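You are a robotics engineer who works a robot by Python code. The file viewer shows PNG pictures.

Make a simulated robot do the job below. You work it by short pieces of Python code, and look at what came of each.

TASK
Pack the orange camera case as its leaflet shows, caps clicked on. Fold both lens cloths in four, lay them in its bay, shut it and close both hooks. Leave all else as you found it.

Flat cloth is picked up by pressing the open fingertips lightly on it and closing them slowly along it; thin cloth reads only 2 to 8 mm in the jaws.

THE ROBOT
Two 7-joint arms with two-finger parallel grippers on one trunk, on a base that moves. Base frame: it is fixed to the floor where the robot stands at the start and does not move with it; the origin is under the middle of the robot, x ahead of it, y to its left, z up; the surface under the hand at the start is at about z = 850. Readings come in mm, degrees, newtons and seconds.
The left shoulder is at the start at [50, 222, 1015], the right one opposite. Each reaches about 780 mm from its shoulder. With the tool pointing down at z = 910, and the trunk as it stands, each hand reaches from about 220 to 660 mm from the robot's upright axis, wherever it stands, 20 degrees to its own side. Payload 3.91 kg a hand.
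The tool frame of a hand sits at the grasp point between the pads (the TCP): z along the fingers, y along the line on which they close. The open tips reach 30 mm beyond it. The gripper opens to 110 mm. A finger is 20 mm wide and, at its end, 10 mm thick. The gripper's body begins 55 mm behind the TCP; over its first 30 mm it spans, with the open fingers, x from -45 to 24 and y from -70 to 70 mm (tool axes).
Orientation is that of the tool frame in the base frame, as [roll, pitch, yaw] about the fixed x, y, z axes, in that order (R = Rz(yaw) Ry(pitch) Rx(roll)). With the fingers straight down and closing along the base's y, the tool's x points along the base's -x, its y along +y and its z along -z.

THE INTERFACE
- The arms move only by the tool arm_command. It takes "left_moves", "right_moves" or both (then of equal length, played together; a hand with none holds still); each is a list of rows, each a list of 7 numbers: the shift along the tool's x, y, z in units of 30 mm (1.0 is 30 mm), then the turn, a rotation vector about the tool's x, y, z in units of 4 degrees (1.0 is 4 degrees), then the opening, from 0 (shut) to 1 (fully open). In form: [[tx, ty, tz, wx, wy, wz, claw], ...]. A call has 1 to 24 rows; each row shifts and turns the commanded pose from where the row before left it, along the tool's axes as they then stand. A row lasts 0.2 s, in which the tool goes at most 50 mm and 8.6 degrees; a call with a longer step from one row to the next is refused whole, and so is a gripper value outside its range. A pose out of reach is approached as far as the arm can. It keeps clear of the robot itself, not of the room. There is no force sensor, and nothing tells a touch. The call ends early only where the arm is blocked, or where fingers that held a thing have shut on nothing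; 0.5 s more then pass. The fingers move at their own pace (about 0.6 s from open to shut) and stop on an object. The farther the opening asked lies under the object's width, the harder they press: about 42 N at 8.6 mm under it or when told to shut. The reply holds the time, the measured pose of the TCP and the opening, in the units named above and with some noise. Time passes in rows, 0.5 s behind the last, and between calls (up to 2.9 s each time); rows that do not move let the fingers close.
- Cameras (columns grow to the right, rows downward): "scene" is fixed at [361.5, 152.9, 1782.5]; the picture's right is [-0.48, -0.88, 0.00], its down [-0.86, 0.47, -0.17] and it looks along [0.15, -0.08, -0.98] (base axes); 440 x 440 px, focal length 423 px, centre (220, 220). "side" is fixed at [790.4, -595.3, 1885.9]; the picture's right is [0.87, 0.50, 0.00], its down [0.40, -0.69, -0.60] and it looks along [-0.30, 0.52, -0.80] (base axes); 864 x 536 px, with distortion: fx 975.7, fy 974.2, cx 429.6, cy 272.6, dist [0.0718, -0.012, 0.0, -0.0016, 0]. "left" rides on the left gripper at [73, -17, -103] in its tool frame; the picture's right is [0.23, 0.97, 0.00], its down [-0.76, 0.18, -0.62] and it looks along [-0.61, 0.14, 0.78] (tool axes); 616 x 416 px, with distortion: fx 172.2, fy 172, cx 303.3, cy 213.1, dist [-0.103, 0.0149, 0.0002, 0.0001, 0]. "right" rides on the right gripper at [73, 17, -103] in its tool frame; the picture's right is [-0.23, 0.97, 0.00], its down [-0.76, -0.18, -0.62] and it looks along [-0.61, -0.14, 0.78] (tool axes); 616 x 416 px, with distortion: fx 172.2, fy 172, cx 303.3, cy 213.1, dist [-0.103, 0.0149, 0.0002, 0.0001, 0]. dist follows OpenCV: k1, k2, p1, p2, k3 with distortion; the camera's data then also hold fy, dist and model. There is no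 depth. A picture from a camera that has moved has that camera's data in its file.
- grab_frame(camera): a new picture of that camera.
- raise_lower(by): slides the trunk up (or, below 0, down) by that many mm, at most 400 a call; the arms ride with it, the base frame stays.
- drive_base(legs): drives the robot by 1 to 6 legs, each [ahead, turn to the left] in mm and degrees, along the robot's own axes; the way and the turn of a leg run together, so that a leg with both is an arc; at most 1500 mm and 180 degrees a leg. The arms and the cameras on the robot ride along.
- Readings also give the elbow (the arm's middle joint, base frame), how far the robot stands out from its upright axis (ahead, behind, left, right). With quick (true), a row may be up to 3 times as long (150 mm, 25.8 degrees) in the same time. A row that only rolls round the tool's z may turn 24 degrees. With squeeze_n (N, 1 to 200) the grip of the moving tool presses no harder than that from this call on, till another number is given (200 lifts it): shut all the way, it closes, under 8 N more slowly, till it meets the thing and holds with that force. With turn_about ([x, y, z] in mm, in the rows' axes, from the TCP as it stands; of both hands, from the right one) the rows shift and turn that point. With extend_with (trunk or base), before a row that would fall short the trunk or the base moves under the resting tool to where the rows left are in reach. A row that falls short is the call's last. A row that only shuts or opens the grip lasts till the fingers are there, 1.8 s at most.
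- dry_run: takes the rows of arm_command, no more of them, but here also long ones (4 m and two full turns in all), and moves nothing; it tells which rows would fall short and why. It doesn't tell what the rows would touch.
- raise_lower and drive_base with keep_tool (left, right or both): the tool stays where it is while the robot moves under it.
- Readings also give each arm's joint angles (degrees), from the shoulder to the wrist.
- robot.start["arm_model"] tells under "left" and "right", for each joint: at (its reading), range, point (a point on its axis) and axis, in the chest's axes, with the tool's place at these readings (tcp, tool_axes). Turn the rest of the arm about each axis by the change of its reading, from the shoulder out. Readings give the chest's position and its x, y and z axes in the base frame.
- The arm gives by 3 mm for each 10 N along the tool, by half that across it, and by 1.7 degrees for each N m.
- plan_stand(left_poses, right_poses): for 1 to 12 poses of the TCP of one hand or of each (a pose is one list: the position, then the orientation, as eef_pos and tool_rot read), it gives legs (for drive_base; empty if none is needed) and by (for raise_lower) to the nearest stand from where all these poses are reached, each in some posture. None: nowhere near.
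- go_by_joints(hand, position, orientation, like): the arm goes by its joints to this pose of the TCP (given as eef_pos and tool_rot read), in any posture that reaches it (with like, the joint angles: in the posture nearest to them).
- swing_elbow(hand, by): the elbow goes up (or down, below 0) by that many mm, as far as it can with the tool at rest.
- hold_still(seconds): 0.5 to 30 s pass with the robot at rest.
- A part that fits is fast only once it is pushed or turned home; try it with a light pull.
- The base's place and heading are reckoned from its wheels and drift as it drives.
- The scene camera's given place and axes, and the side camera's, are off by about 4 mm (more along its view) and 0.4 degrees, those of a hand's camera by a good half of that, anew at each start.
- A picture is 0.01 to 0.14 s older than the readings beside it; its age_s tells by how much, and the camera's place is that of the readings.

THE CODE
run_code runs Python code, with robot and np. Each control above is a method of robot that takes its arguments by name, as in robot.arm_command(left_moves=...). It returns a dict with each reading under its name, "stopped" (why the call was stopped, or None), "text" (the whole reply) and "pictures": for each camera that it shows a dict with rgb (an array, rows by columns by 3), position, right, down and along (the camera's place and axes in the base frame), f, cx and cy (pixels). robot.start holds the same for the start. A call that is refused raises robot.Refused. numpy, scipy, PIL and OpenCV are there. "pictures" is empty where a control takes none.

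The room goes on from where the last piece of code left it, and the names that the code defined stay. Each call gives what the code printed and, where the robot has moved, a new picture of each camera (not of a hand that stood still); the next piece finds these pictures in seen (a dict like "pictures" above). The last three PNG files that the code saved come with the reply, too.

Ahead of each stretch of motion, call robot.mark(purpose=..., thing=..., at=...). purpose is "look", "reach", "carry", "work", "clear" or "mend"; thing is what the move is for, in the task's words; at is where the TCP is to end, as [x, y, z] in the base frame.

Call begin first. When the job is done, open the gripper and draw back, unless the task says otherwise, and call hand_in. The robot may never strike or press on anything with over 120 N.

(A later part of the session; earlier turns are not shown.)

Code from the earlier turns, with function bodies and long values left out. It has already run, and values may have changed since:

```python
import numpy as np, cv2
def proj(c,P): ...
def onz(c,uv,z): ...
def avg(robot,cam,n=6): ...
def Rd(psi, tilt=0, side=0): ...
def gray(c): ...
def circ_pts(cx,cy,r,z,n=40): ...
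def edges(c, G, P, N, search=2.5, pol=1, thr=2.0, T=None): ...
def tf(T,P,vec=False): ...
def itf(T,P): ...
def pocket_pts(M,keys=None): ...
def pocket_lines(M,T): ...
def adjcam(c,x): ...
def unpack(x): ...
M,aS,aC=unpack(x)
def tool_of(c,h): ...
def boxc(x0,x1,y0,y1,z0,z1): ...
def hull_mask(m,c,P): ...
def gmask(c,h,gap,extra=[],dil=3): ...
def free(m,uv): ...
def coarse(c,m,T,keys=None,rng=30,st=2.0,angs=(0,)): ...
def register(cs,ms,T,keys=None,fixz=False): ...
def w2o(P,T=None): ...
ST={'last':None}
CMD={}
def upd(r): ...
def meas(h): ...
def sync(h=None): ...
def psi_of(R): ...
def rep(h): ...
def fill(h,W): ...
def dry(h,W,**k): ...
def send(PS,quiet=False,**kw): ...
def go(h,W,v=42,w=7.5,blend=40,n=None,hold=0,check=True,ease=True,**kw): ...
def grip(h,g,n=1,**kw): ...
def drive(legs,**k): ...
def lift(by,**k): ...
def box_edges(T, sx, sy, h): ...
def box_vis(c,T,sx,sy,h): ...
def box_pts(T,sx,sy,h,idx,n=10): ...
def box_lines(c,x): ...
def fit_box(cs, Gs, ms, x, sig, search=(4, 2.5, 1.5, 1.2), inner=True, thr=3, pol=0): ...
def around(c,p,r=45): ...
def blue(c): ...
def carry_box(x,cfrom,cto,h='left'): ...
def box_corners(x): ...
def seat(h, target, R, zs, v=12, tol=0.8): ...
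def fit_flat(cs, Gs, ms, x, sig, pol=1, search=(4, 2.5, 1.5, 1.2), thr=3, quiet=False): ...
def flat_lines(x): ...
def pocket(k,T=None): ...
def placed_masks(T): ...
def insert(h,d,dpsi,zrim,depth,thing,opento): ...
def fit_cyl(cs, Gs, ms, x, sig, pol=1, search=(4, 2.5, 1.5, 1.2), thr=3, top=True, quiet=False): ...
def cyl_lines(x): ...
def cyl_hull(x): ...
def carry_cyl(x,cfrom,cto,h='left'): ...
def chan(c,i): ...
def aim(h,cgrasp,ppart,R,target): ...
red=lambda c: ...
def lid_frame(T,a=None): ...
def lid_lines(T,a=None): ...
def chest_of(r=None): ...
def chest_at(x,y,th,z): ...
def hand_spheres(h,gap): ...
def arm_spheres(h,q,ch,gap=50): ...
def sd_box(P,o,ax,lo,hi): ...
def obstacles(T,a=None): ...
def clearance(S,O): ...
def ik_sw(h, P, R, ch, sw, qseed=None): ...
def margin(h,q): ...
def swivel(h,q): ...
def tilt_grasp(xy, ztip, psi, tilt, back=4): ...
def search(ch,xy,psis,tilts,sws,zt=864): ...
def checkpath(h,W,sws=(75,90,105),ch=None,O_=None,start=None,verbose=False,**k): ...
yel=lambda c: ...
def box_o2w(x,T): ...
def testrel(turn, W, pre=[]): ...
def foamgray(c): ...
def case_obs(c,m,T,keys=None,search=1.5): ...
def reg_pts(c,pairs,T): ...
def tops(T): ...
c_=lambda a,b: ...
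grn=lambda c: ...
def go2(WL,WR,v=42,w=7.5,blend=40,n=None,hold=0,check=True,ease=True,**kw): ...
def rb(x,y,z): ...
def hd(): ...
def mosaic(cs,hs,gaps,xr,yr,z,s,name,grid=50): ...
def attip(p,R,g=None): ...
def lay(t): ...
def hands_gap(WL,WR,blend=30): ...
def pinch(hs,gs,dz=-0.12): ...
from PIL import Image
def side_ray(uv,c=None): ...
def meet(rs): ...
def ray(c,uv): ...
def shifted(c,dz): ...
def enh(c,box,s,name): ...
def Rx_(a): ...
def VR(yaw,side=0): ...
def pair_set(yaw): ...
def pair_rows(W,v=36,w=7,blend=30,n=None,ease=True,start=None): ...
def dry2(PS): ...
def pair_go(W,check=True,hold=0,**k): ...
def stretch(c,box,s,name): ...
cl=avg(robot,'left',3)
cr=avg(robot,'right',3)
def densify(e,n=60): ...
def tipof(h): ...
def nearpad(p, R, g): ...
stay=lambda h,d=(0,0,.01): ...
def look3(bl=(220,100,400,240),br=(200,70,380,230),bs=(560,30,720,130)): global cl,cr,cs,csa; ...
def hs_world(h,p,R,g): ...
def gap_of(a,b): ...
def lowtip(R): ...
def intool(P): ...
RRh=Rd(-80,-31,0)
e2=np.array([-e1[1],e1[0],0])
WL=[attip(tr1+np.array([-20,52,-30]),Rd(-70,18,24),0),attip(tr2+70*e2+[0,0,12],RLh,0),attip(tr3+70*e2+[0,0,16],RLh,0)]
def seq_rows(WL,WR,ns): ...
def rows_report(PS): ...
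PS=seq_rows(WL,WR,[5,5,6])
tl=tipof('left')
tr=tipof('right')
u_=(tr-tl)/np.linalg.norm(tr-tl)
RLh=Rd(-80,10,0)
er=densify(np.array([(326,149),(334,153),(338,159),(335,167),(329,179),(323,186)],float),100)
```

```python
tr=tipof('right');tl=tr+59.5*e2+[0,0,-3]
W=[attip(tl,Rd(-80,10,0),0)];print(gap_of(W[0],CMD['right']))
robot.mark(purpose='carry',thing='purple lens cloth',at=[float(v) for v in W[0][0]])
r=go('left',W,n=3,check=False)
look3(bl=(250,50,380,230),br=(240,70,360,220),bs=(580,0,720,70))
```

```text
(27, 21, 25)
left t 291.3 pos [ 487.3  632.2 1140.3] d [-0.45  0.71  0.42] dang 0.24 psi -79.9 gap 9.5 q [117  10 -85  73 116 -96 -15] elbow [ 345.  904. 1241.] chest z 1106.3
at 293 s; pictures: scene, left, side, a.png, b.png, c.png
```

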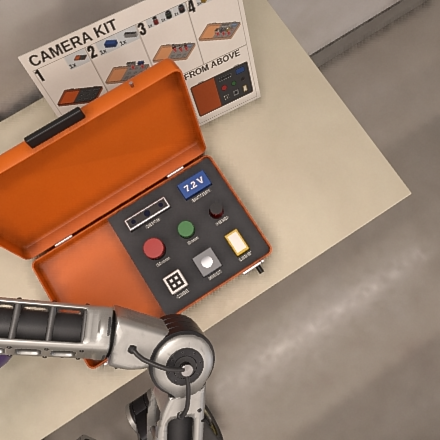

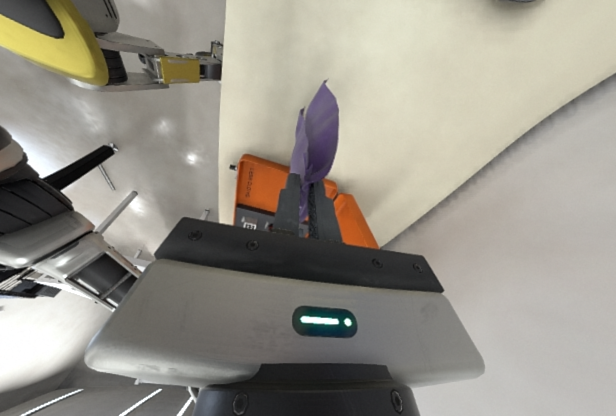

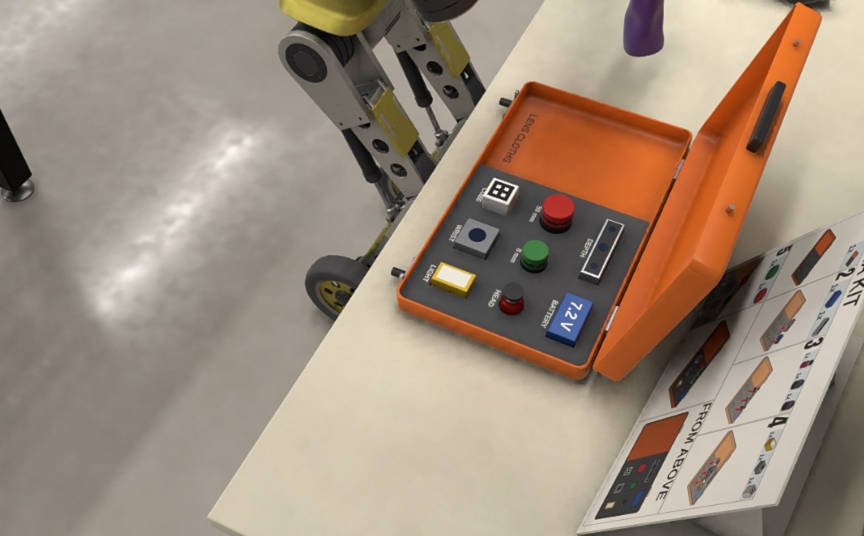

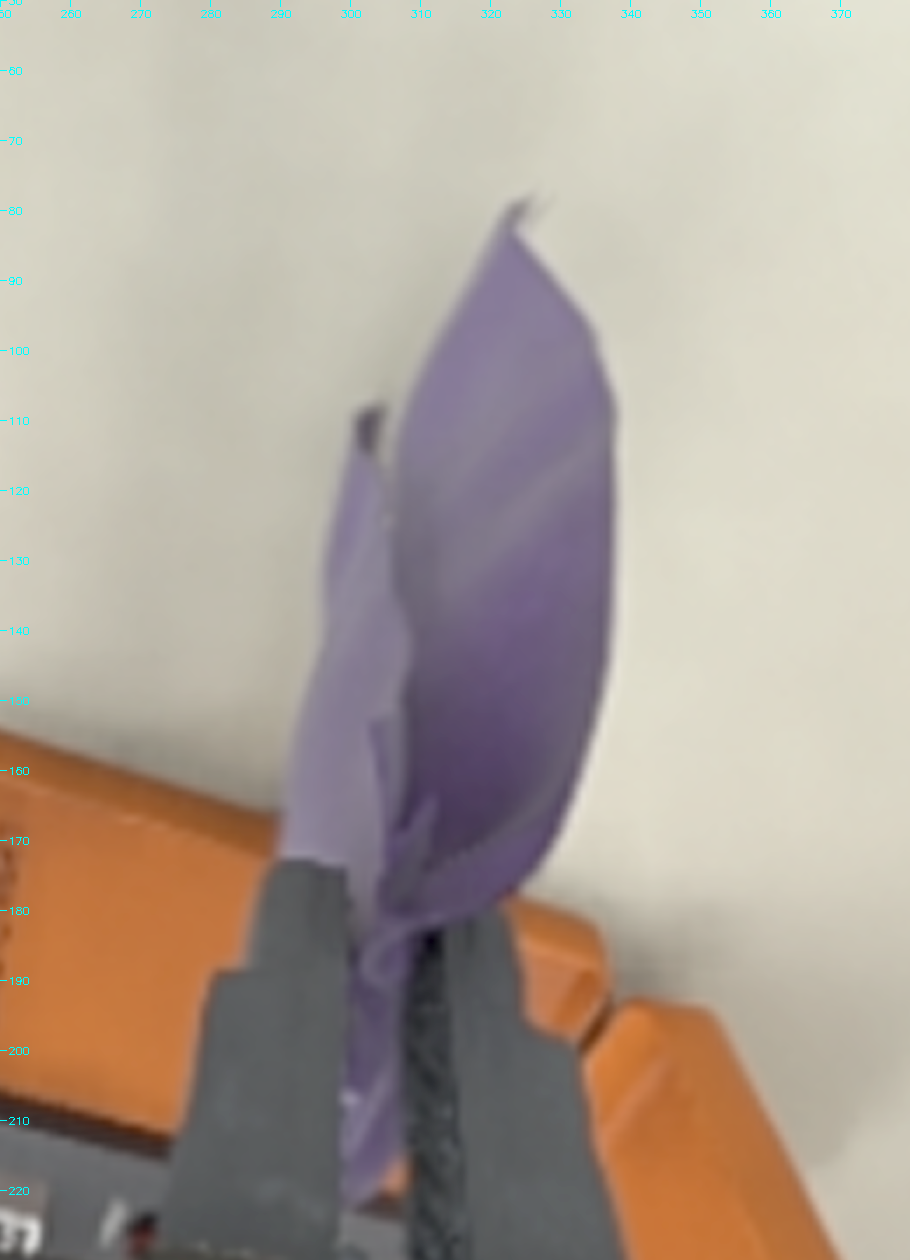

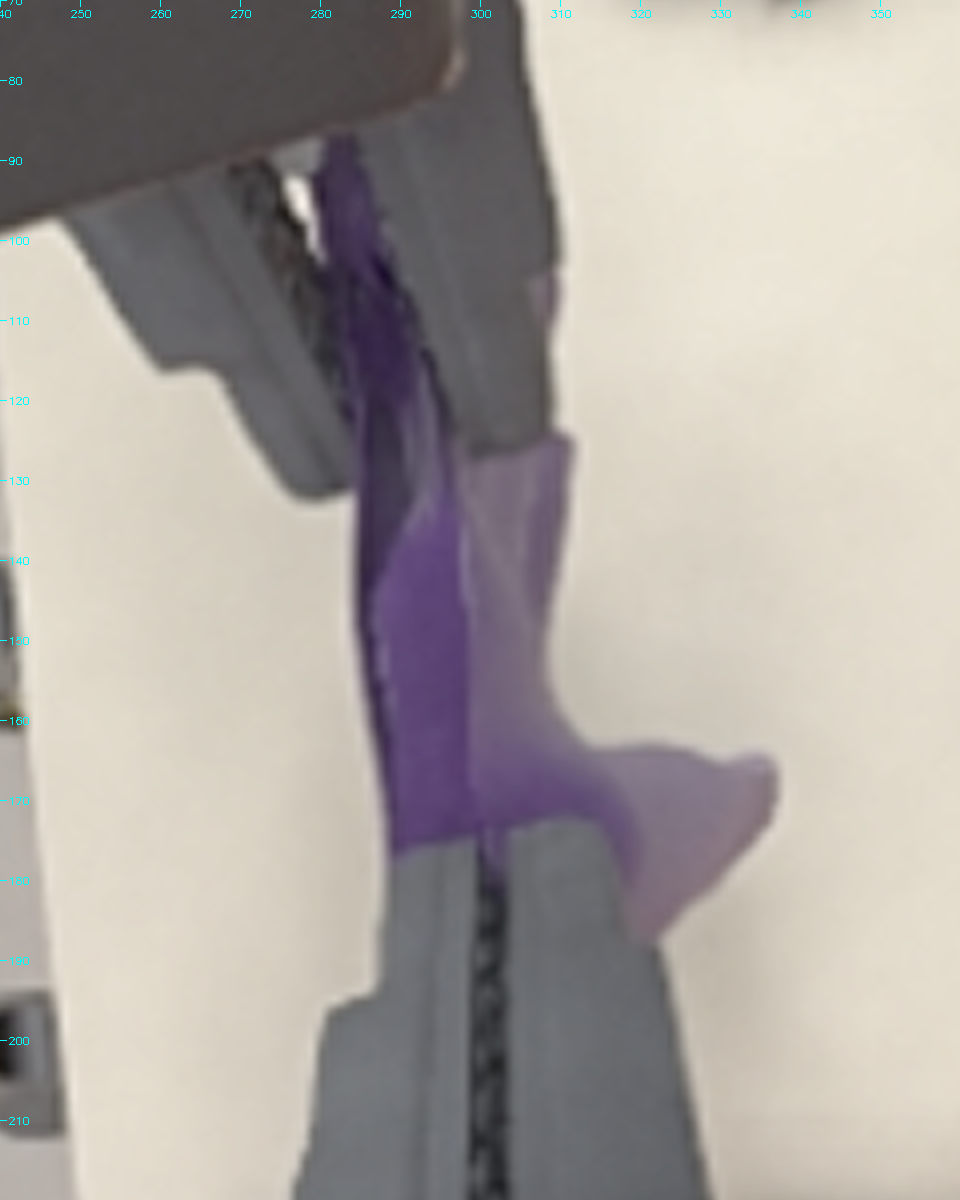

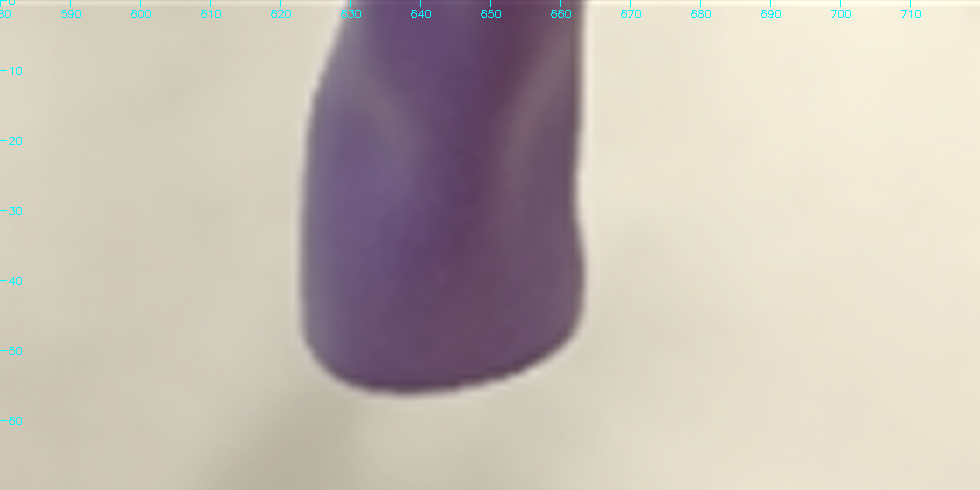

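```python
c0=pair_set(100);print(c0)
W=[([372,600,1090],VR(95),0),([368,600,1058],VR(93),0),([440,603,990],VR(93),0),([530,607,915],VR(93,4),0),([588,610,866],VR(93,10),0)]
PS,_=pair_rows(W,v=24,blend=20);print(len(PS['left']),dry2(PS))
robot.mark(purpose='mend',thing='purple lens cloth',at=[float(v) for v in PS['left'][-1][0]])
r=pair_go(W[:1],v=30)
r=pair_go(W[1:],v=20,blend=20)
look3(bl=(100,60,400,260),br=(120,70,400,270),bs=(540,0,760,130))
```

```text
[ 493.82  597.06 1111.84]
20 every row is in reach
left t 294.5 pos [ 368.4  635.8 1117.9] d [-0.55  0.97 -0.14] dang 0.22 psi -84.8 gap 9.5 q [118  18 -81 104 121 -90   2] elbow [ 330.  949. 1246.] chest z 1105.9 
right t 294.5 pos [ 375.8  555.2 1118.1] d [-0.14  0.23  0.88] dang 0.28 psi -84.8 gap 1.9 q [113  54 -78 120 -53  78 -18] elbow [ 304.  198. 1184.] chest z 1105.9 
left t 299.0 pos [590.6 646.  893.9] d [-0.43  0.83  0.28] dang 0.27 psi -86.9 gap 9.2 q [ 89  -3 -95  38 107 -87 -49] elbow [ 381.  841. 1097.] chest z 1105.5 
right t 299.0 pos [594.9 566.1 894.2] d [-0.19  0.99  1.4 ] dang 0.39 psi -86.8 gap 1.9 q [ 85  28 -91  63 -60  75 -58] elbow [ 391.  307. 1081.] chest z 1105.5
at 299 s; pictures: scene, right, left, side, a.png, b.png, c.png
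```

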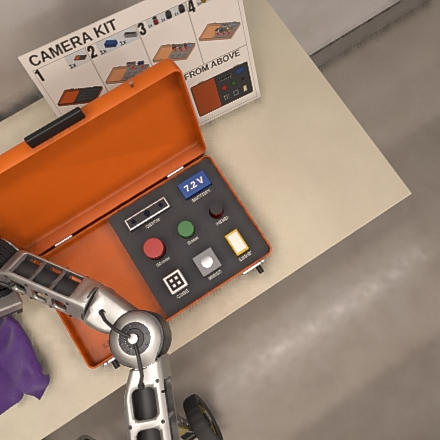

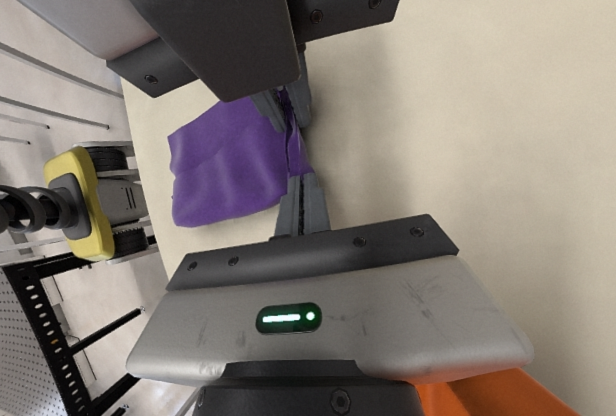

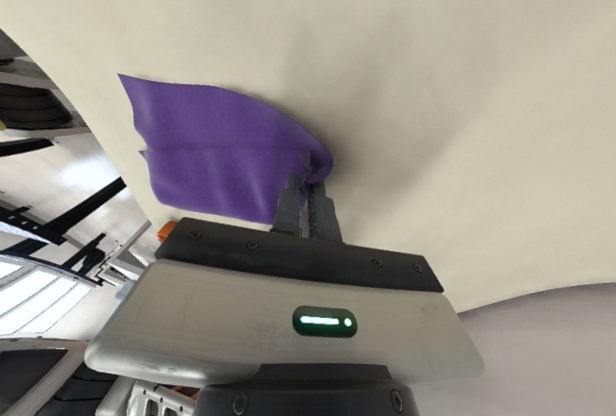

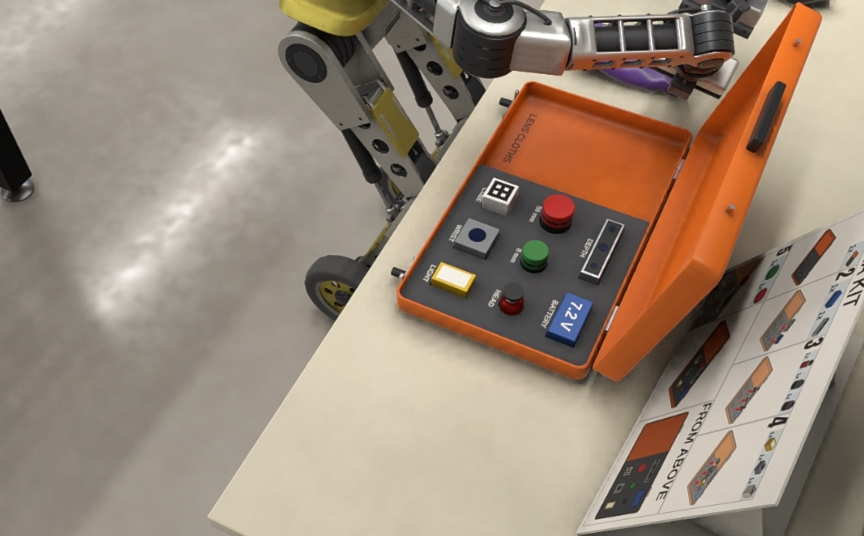

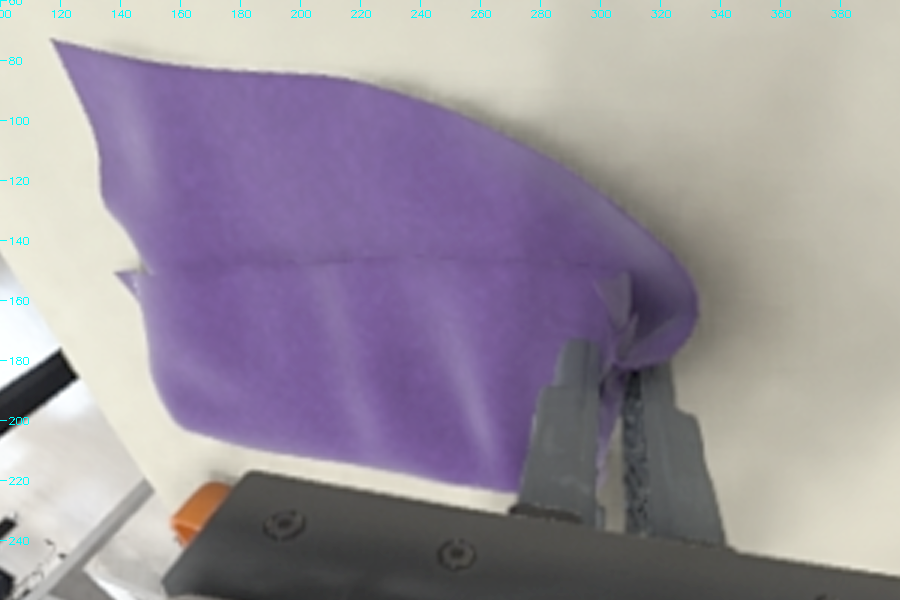

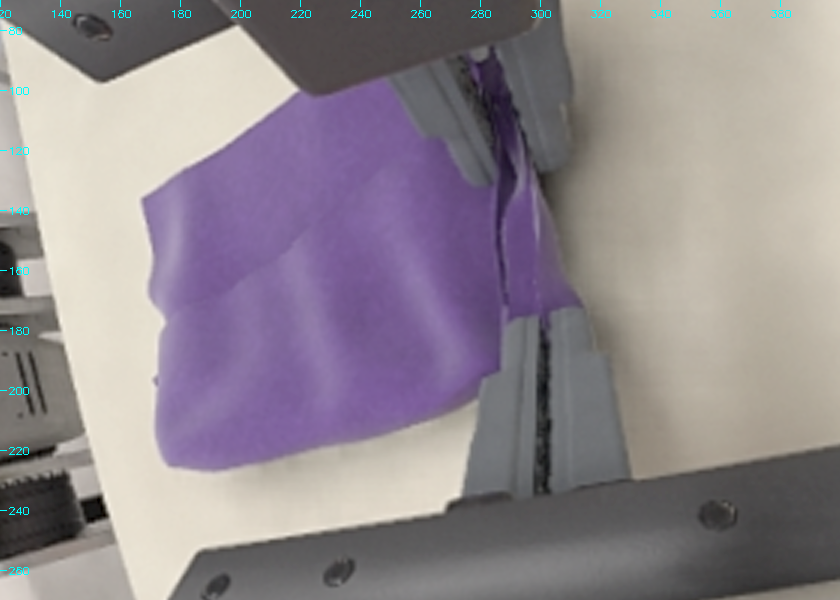

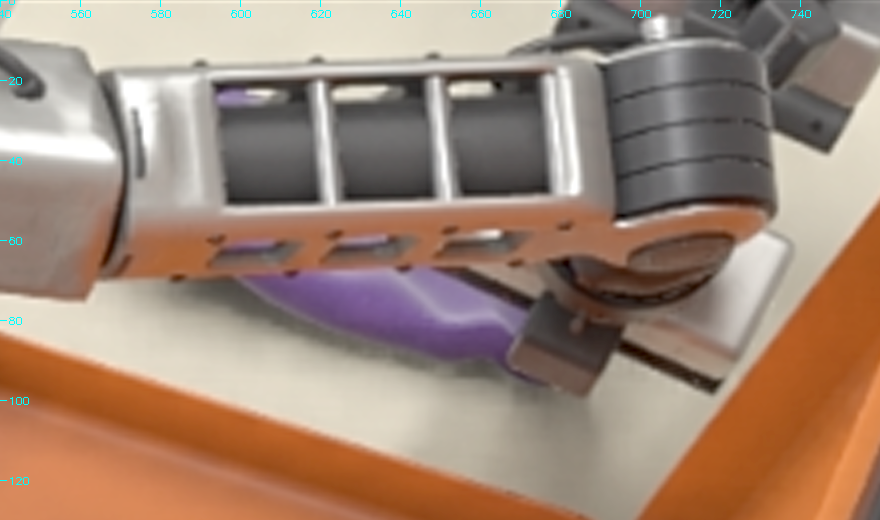

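```python
robot.mark(purpose='clear',thing='purple lens cloth',at=[570,670,970])
r=pair_go([([592,610,867],None,30)],n=2,ease=False,hold=1,check=False)
r=pair_go([([600,610,900],None,36)],n=3,check=False)
WL=[attip([570,650,955],Rd(-87,4,0),36)];WR=[attip([520,565,930],Rd(-87,-28,0),36),attip([410,600,945],Rd(-87,-8,0),36)]
g_=hands_gap(WL,WR);print(g_);assert g_.min()>15
r=go2(WL,WR,v=30,blend=30)
cl=avg(robot,'left',4);cr=avg(robot,'right',4);cs=avg(robot,'side',4);csa=adjcam(cs,aS)
mosaic([cr,cl],['right','left'],[36,36],(340,660),(500,780),851,3,'/tmp/a.png',grid=20)
mosaic([cl,cr],['left','right'],[36,36],(340,660),(500,780),851,3,'/tmp/b.png',grid=20)
```

```text
left t 299.6 pos [594.6 646.8 895.1] d [-0.43  1.63  0.48] dang 0.25 psi -87.0 gap 30.2 q [ 89  -4 -94  36 107 -88 -51] elbow [ 381.  835. 1097.] chest z 1105.5 
right t 299.6 pos [599.5 564.9 894.9] d [ 0.41 -0.21  1.1 ] dang 0.14 psi -86.9 gap 29.7 q [ 85  28 -91  61 -60  76 -59] elbow [ 392.  312. 1082.] chest z 1105.5 
left t 300.7 pos [602.3 646.6 927.5] d [-0.73  1.43 -0.12] dang 0.25 psi -87.0 gap 34.3 q [ 91  -7 -92  30 107 -92 -53] elbow [ 379.  821. 1112.] chest z 1105.5 
right t 300.7 pos [607.6 565.2 927.8] d [0.51 0.09 1.  ] dang 0.17 psi -86.9 gap 34.8 q [ 88  26 -90  58 -60  80 -58] elbow [ 395.  318. 1097.] chest z 1105.5 
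[27. 26. 25. 25. 25. 27. 29. 32. 34. 37. 40. 41. 39. 37. 35. 32. 30. 27. 25. 23. 23. 23. 24. 26. 29. 32. 30. 30. 30. 31.]
left t 303.1 pos [569.5 653.6 985.3] d [-0.39  1.51  0.37] dang 0.18 psi -86.9 gap 34.3 q [102   5 -96  61 104 -88 -35] elbow [ 375.  880. 1163.] chest z 1106.2 
right t 303.1 pos [410.5 595.6 975.8] d [ 0.28 -0.23  1.09] dang 0.00 psi -87.0 gap 34.8 q [107  33 -97 116 -75  78  -7] elbow [ 371.  284. 1180.] chest z 1106.2
at 303 s; pictures: scene, right, left, side, a.png, b.png
```

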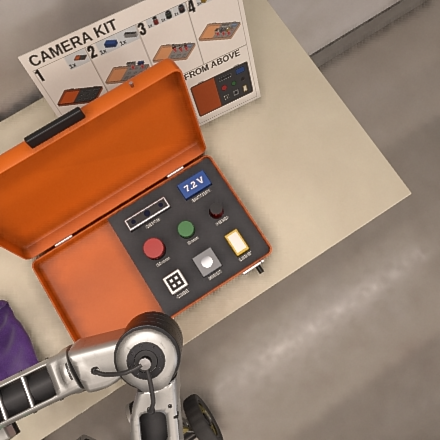

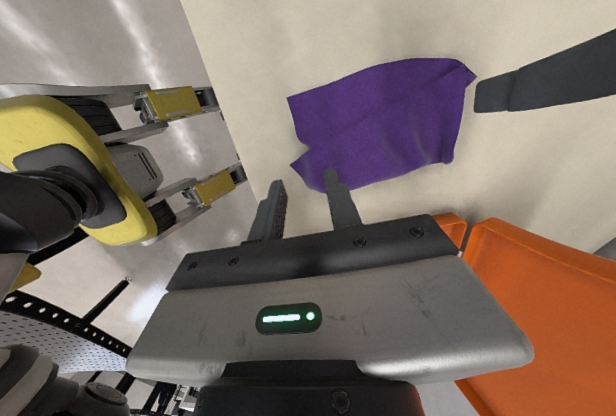

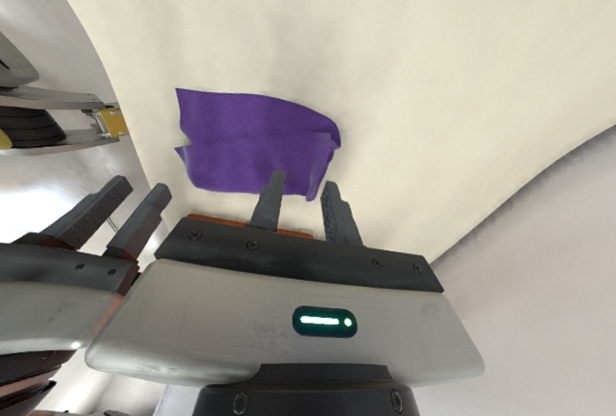

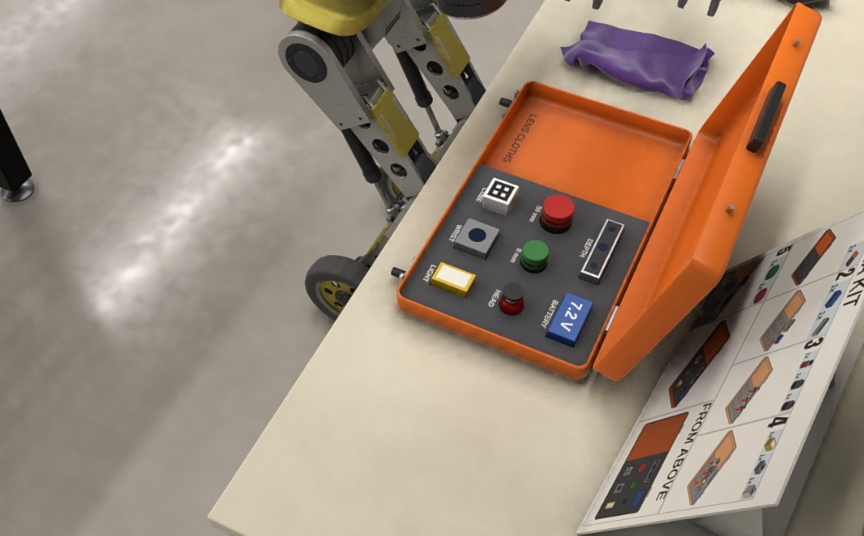

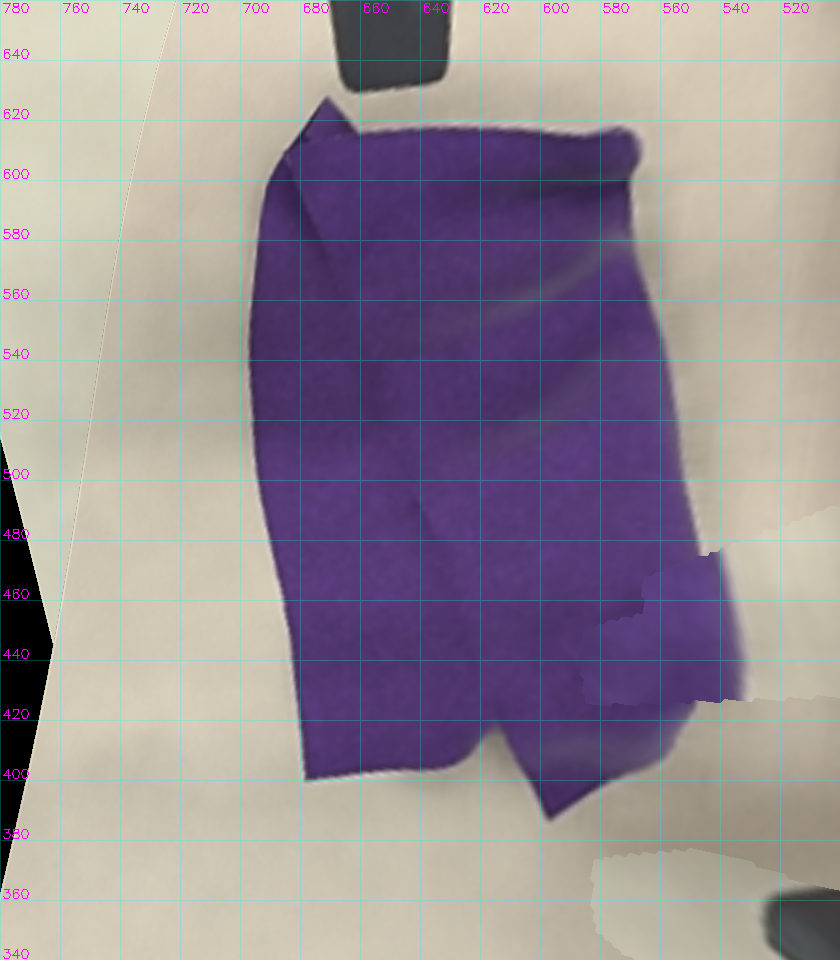

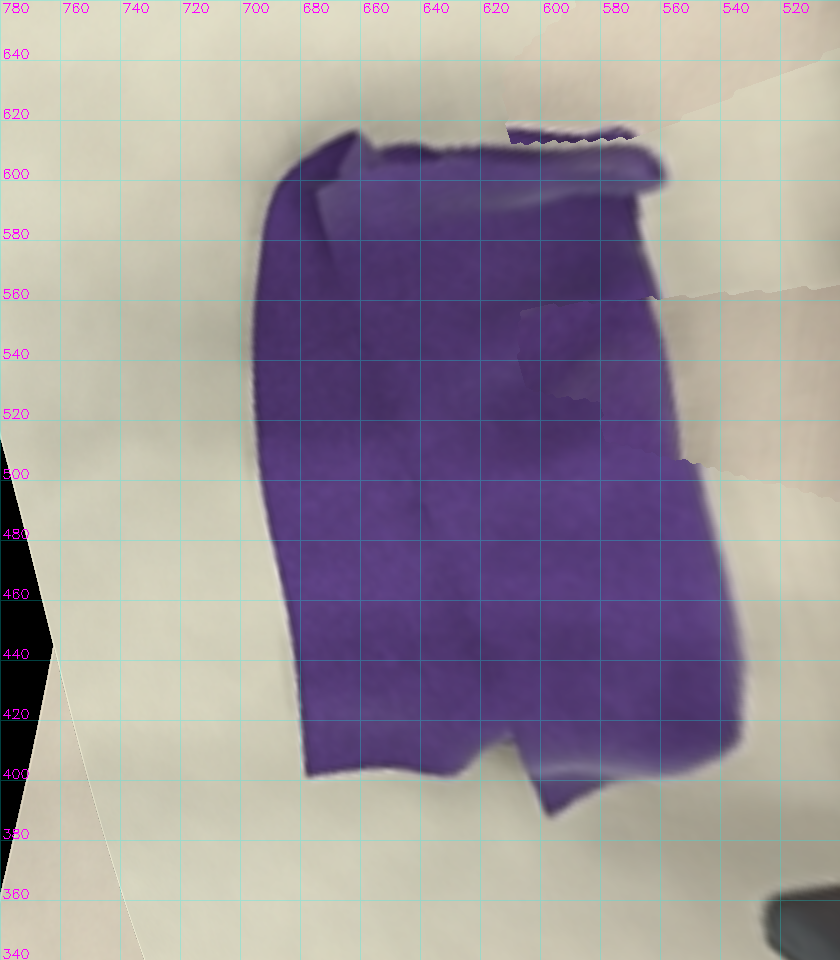

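```python
cl=avg(robot,'left',10);cr=avg(robot,'right',10);cs=avg(robot,'side',10);csa=adjcam(cs,aS)
def enh(c,box,s,name,gam=0.6,k=1.2):
    im=c['rgb'][box[1]:box[3],box[0]:box[2]].astype(np.float32)
    im=cv2.resize(im,None,fx=s,fy=s,interpolation=cv2.INTER_CUBIC);bl=cv2.GaussianBlur(im,(0,0),s*2);im=im+k*(im-bl)
    im=np.clip((im/255).clip(0,1)**gam*255,0,255).astype(np.uint8).copy()
    for x in range(-(-box[0]//10)*10,box[2],10): cv2.putText(im,str(x),(int((x-box[0]+.5)*s)-12,12),0,0.4,(0,120,255),1);cv2.line(im,(int((x-box[0]+.5)*s),14),(int((x-box[0]+.5)*s),20),(0,120,255),1)
    for y in range(-(-box[1]//10)*10,box[3],10): cv2.putText(im,str(y),(8,int((y-box[1]+.5)*s)+4),0,0.4,(0,120,255),1);cv2.line(im,(0,int((y-box[1]+.5)*s)),(6,int((y-box[1]+.5)*s)),(0,120,255),1)
    Image.fromarray(im).save(name)
enh(cl,(270,95,360,210),8,'/tmp/a.png');enh(cr,(400,45,490,175),7,'/tmp/b.png');enh(cs,(550,10,725,110),6,'/tmp/c.png')
```

```text
at 303 s; pictures: a.png, b.png, c.png
```

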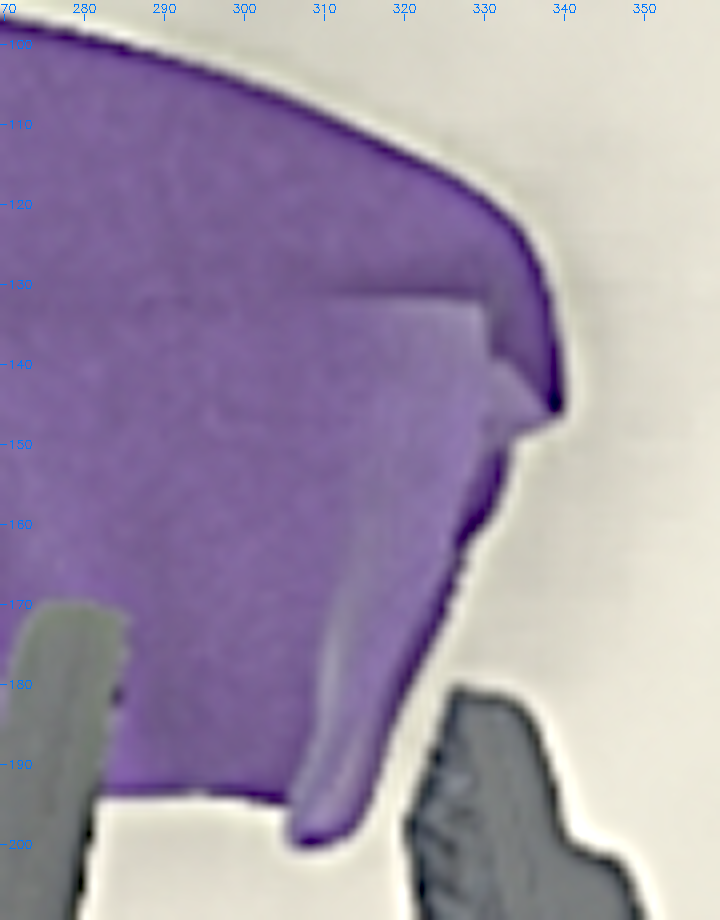

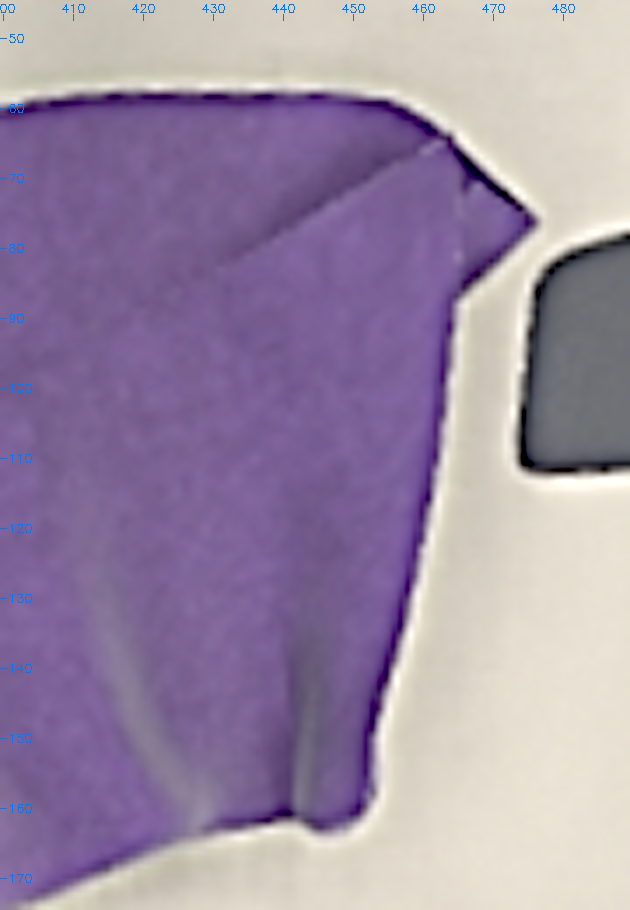

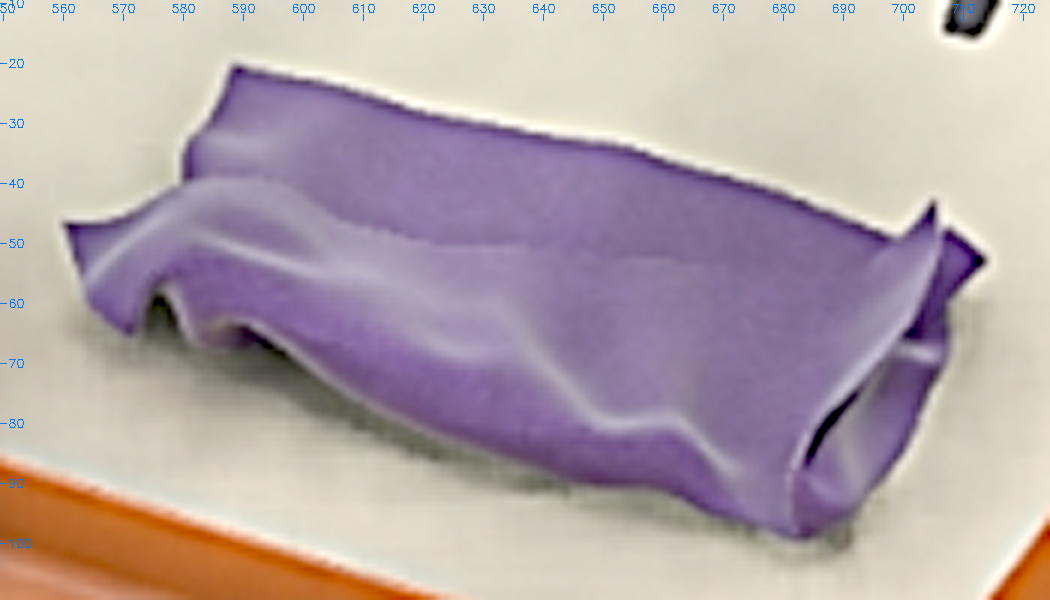

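```python
enh(cl,(160,120,250,205),9,'/tmp/a.png');enh(cr,(275,120,365,200),10,'/tmp/b.png')
print("L'",meet([ray(cl,(174.5,149)),ray(cr,(289.5,165)),side_ray((560.5,46.5))]))
print("L",meet([ray(cl,(330,132)),ray(cr,(463,64.5)),side_ray((705,43))]))
print("T?",meet([ray(cl,(339.5,146)),ray(cr,(476,76.5)),side_ray((713.5,53))]))
print("T'",meet([ray(cl,(175.5,88)),ray(cr,(286.5,97.5)),side_ray((588.5,20.5))]))
```

```text
L' (array([387.6, 595.8, 850.4]), [0.8, 0.9, 0.1])
L (array([591.7, 682. , 874.4]), [0.7, 1.2, 1.5])
T? (array([610.4, 669.3, 871.7]), [1.3, 0.8, 1.5])
T' (array([401. , 677.6, 849.8]), [0.4, 0.6, 0.4])
at 303 s; pictures: a.png, b.png
```

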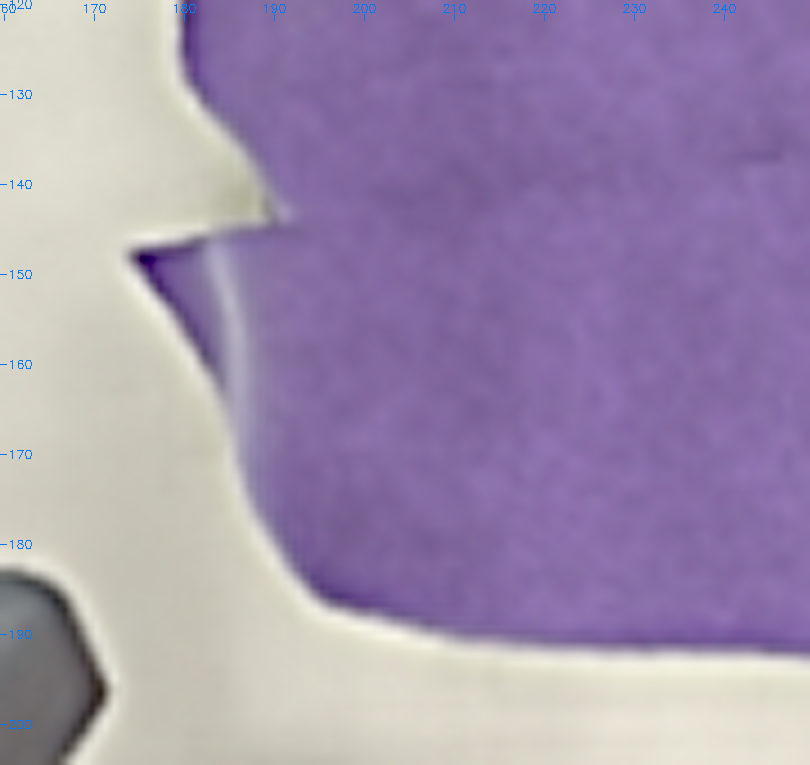

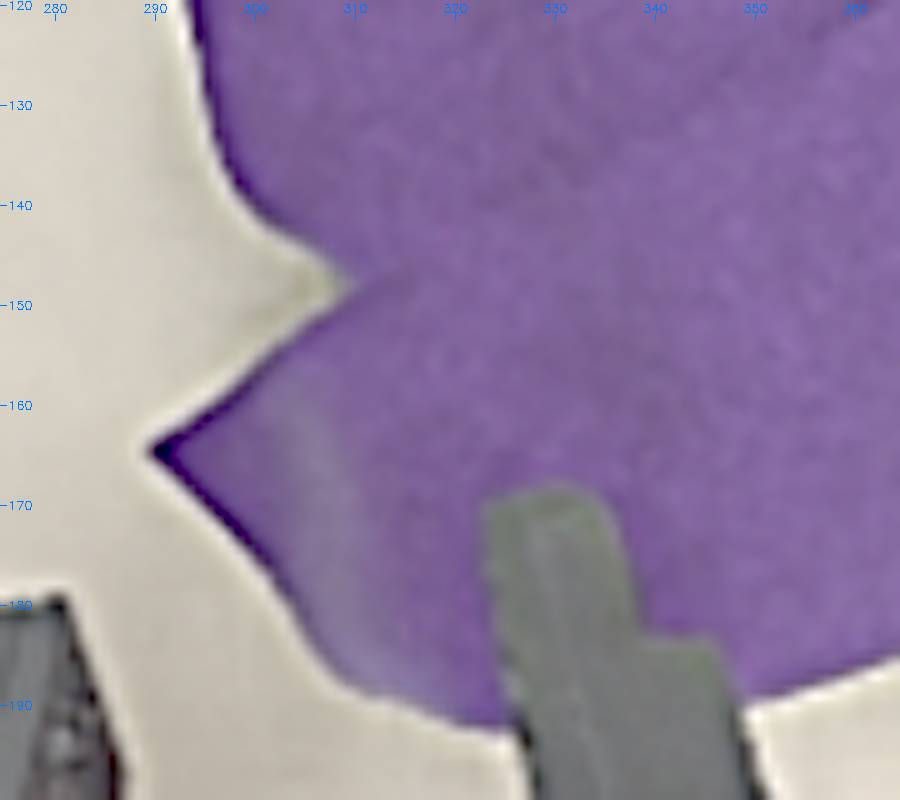

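```python
def u2(a): return np.array([np.cos(np.radians(a)),np.sin(np.radians(a)),0])
RLp=Rd(-162,4,0);RRp=Rd(-194,0,0)
tLp=np.array([568,666,0.])-(11+16)*u2(108);tRp=np.array([387.6,595.8,0])+11*u2(-14)
robot.mark(purpose='mend',thing='purple lens cloth',at=[float(v) for v in tLp+[0,0,925]])
r=drive([[58,0]])
print({h:tipof(h).round(1) for h in CMD})
WL=[attip(tLp+[0,0,892],RLp,32)];WR=[attip(tRp+[0,0,890],RRp,44)]
g_=hands_gap(WL,WR);print(g_);assert g_.min()>12
r=go2(WL,WR,v=30,w=8)
cl=avg(robot,'left',5);cr=avg(robot,'right',5)
mosaic([cl,cr],['left','right'],[32,44],(340,660),(500,780),851,3,'/tmp/a.png',grid=20)
mosaic([cr,cl],['right','left'],[44,32],(360,480),(540,700),851,6,'/tmp/b.png',grid=10)
```

```text
base [104.9, 638.4, 4.1] None
{'left': array([628.8, 654.9, 954.9]), 'right': array([469.9, 603.6, 945.9])}
[30. 34. 39. 39. 35. 32. 29. 27. 26. 25. 26. 27. 28. 31. 34. 37. 42. 44. 43. 43. 43. 45. 47. 49. 52. 55. 59. 64. 68. 73.]
left t 308.4 pos [578.3 640.8 922.2] d [-0.03 -0.17  0.27] dang 0.22 psi -161.9 gap 31.3 q [  94    6  -95   72   99  -88 -100] elbow [ 439.  891. 1125.] chest z 1105.8 
right t 308.4 pos [397.4 593.8 920.2] d [-0.87  0.66  0.2 ] dang 0.24 psi -193.8 gap 43.7 q [ 112   25 -109  130  -80   70  117] elbow [ 438.  324. 1204.] chest z 1105.8
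at 308 s; pictures: scene, right, left, side, a.png, b.png
```

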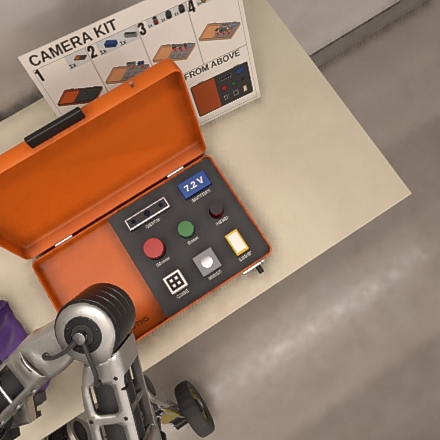

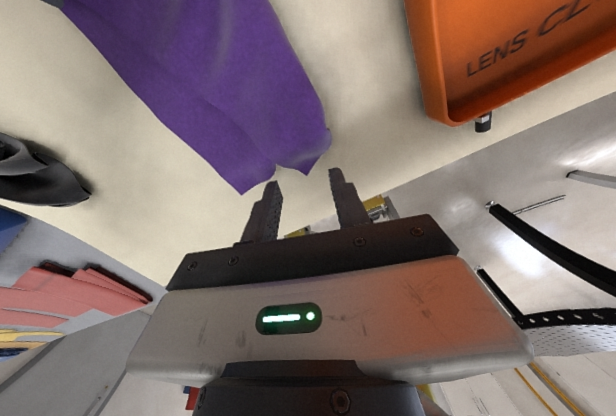

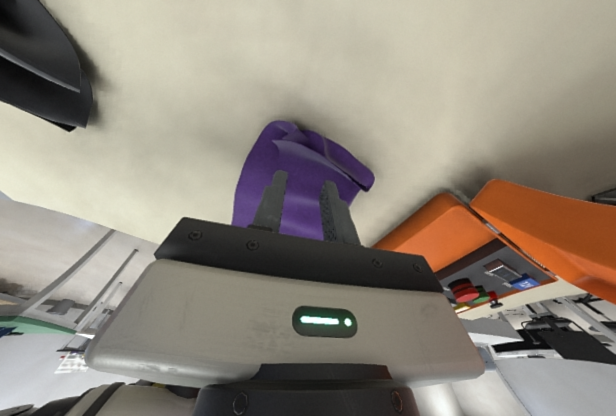

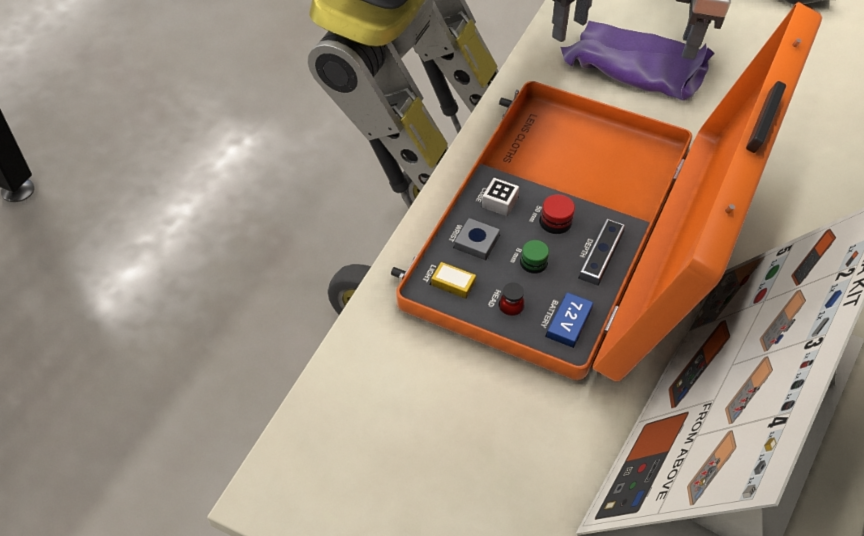

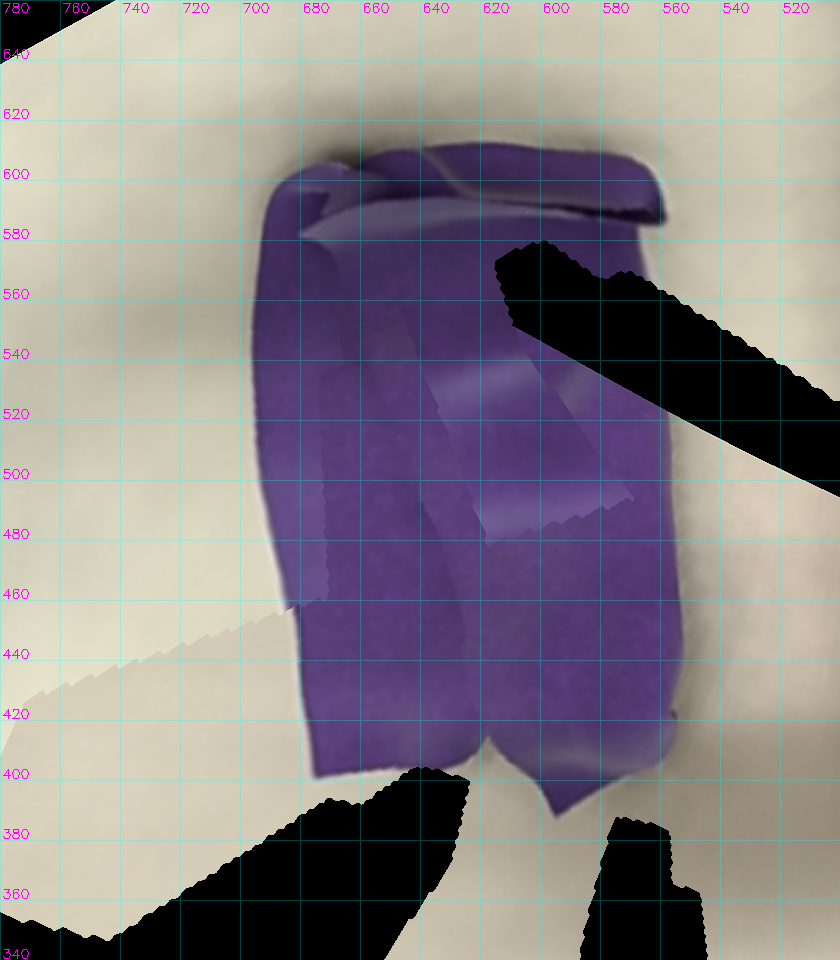

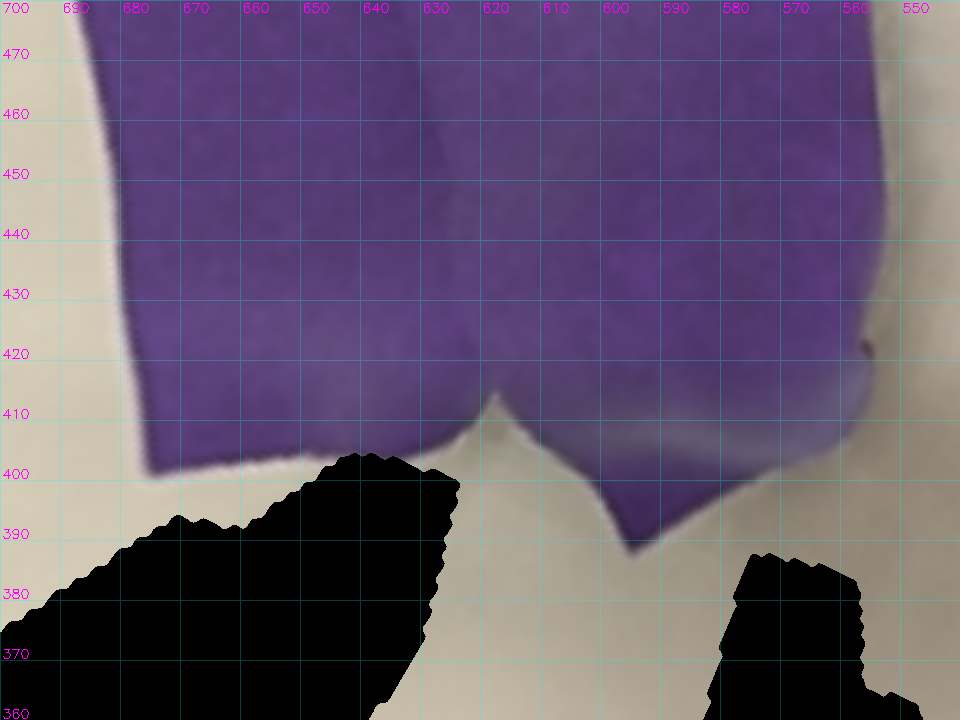

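```python
enh(cl,(240,110,385,215),7,'/tmp/c.png')
tLp=np.array([563,662.5,850.2])-(11+16)*u2(108);tRp=np.array([388.2,594.7,849.2])+12*u2(-14)
robot.mark(purpose='reach',thing='purple lens cloth',at=[float(v) for v in tLp+[0,0,30]])
r=go2([attip(tLp+[0,0,18],RLp,32),attip(tLp,RLp,32)],[attip(tRp+[0,0,18],RRp,44),attip(tRp,RRp,44)],v=12,blend=6,check=False)
robot.mark(purpose='work',thing='purple lens cloth',at=[float(v) for v in tLp+[0,0,30]])
r=send({'left':[(CMD['left'][0],RLp,g) for g in (16,0)],'right':[(CMD['right'][0],RRp,g) for g in (22,0)]})
cl=avg(robot,'left',3);cr=avg(robot,'right',3)
enh(cl,(230,100,400,230),6,'/tmp/a.png');enh(cr,(230,100,400,230),6,'/tmp/b.png')
```

```text
left t 309.7 pos [573.6 637.3 882.5] d [ 0.27 -0.17  2.37] dang 0.43 psi -161.9 gap 31.3 q [ 91   5 -98  73  97 -83 -99] elbow [ 440.  888. 1107.] chest z 1106.0 
right t 309.7 pos [398.9 593.2 881.3] d [-0.94  1.4   2.1 ] dang 0.46 psi -193.8 gap 43.7 q [ 107   24 -114  129  -88   67  119] elbow [ 448.  331. 1182.] chest z 1106.0 
left t 315.9 pos [573.5 637.3 882.6] d [ 0.17 -0.17  2.47] dang 0.18 psi -161.9 gap 1.9 q [ 91   5 -98  73  97 -84 -99] elbow [ 440.  888. 1106.] chest z 1105.7 
right t 315.9 pos [399.3 593.4 881.4] d [-0.54  1.6   2.2 ] dang 0.58 psi -193.7 gap 2.2 q [ 107   24 -114  129  -88   67  119] elbow [ 447.  330. 1181.] chest z 1105.7
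at 316 s; pictures: scene, right, left, side, c.png, a.png, b.png
```

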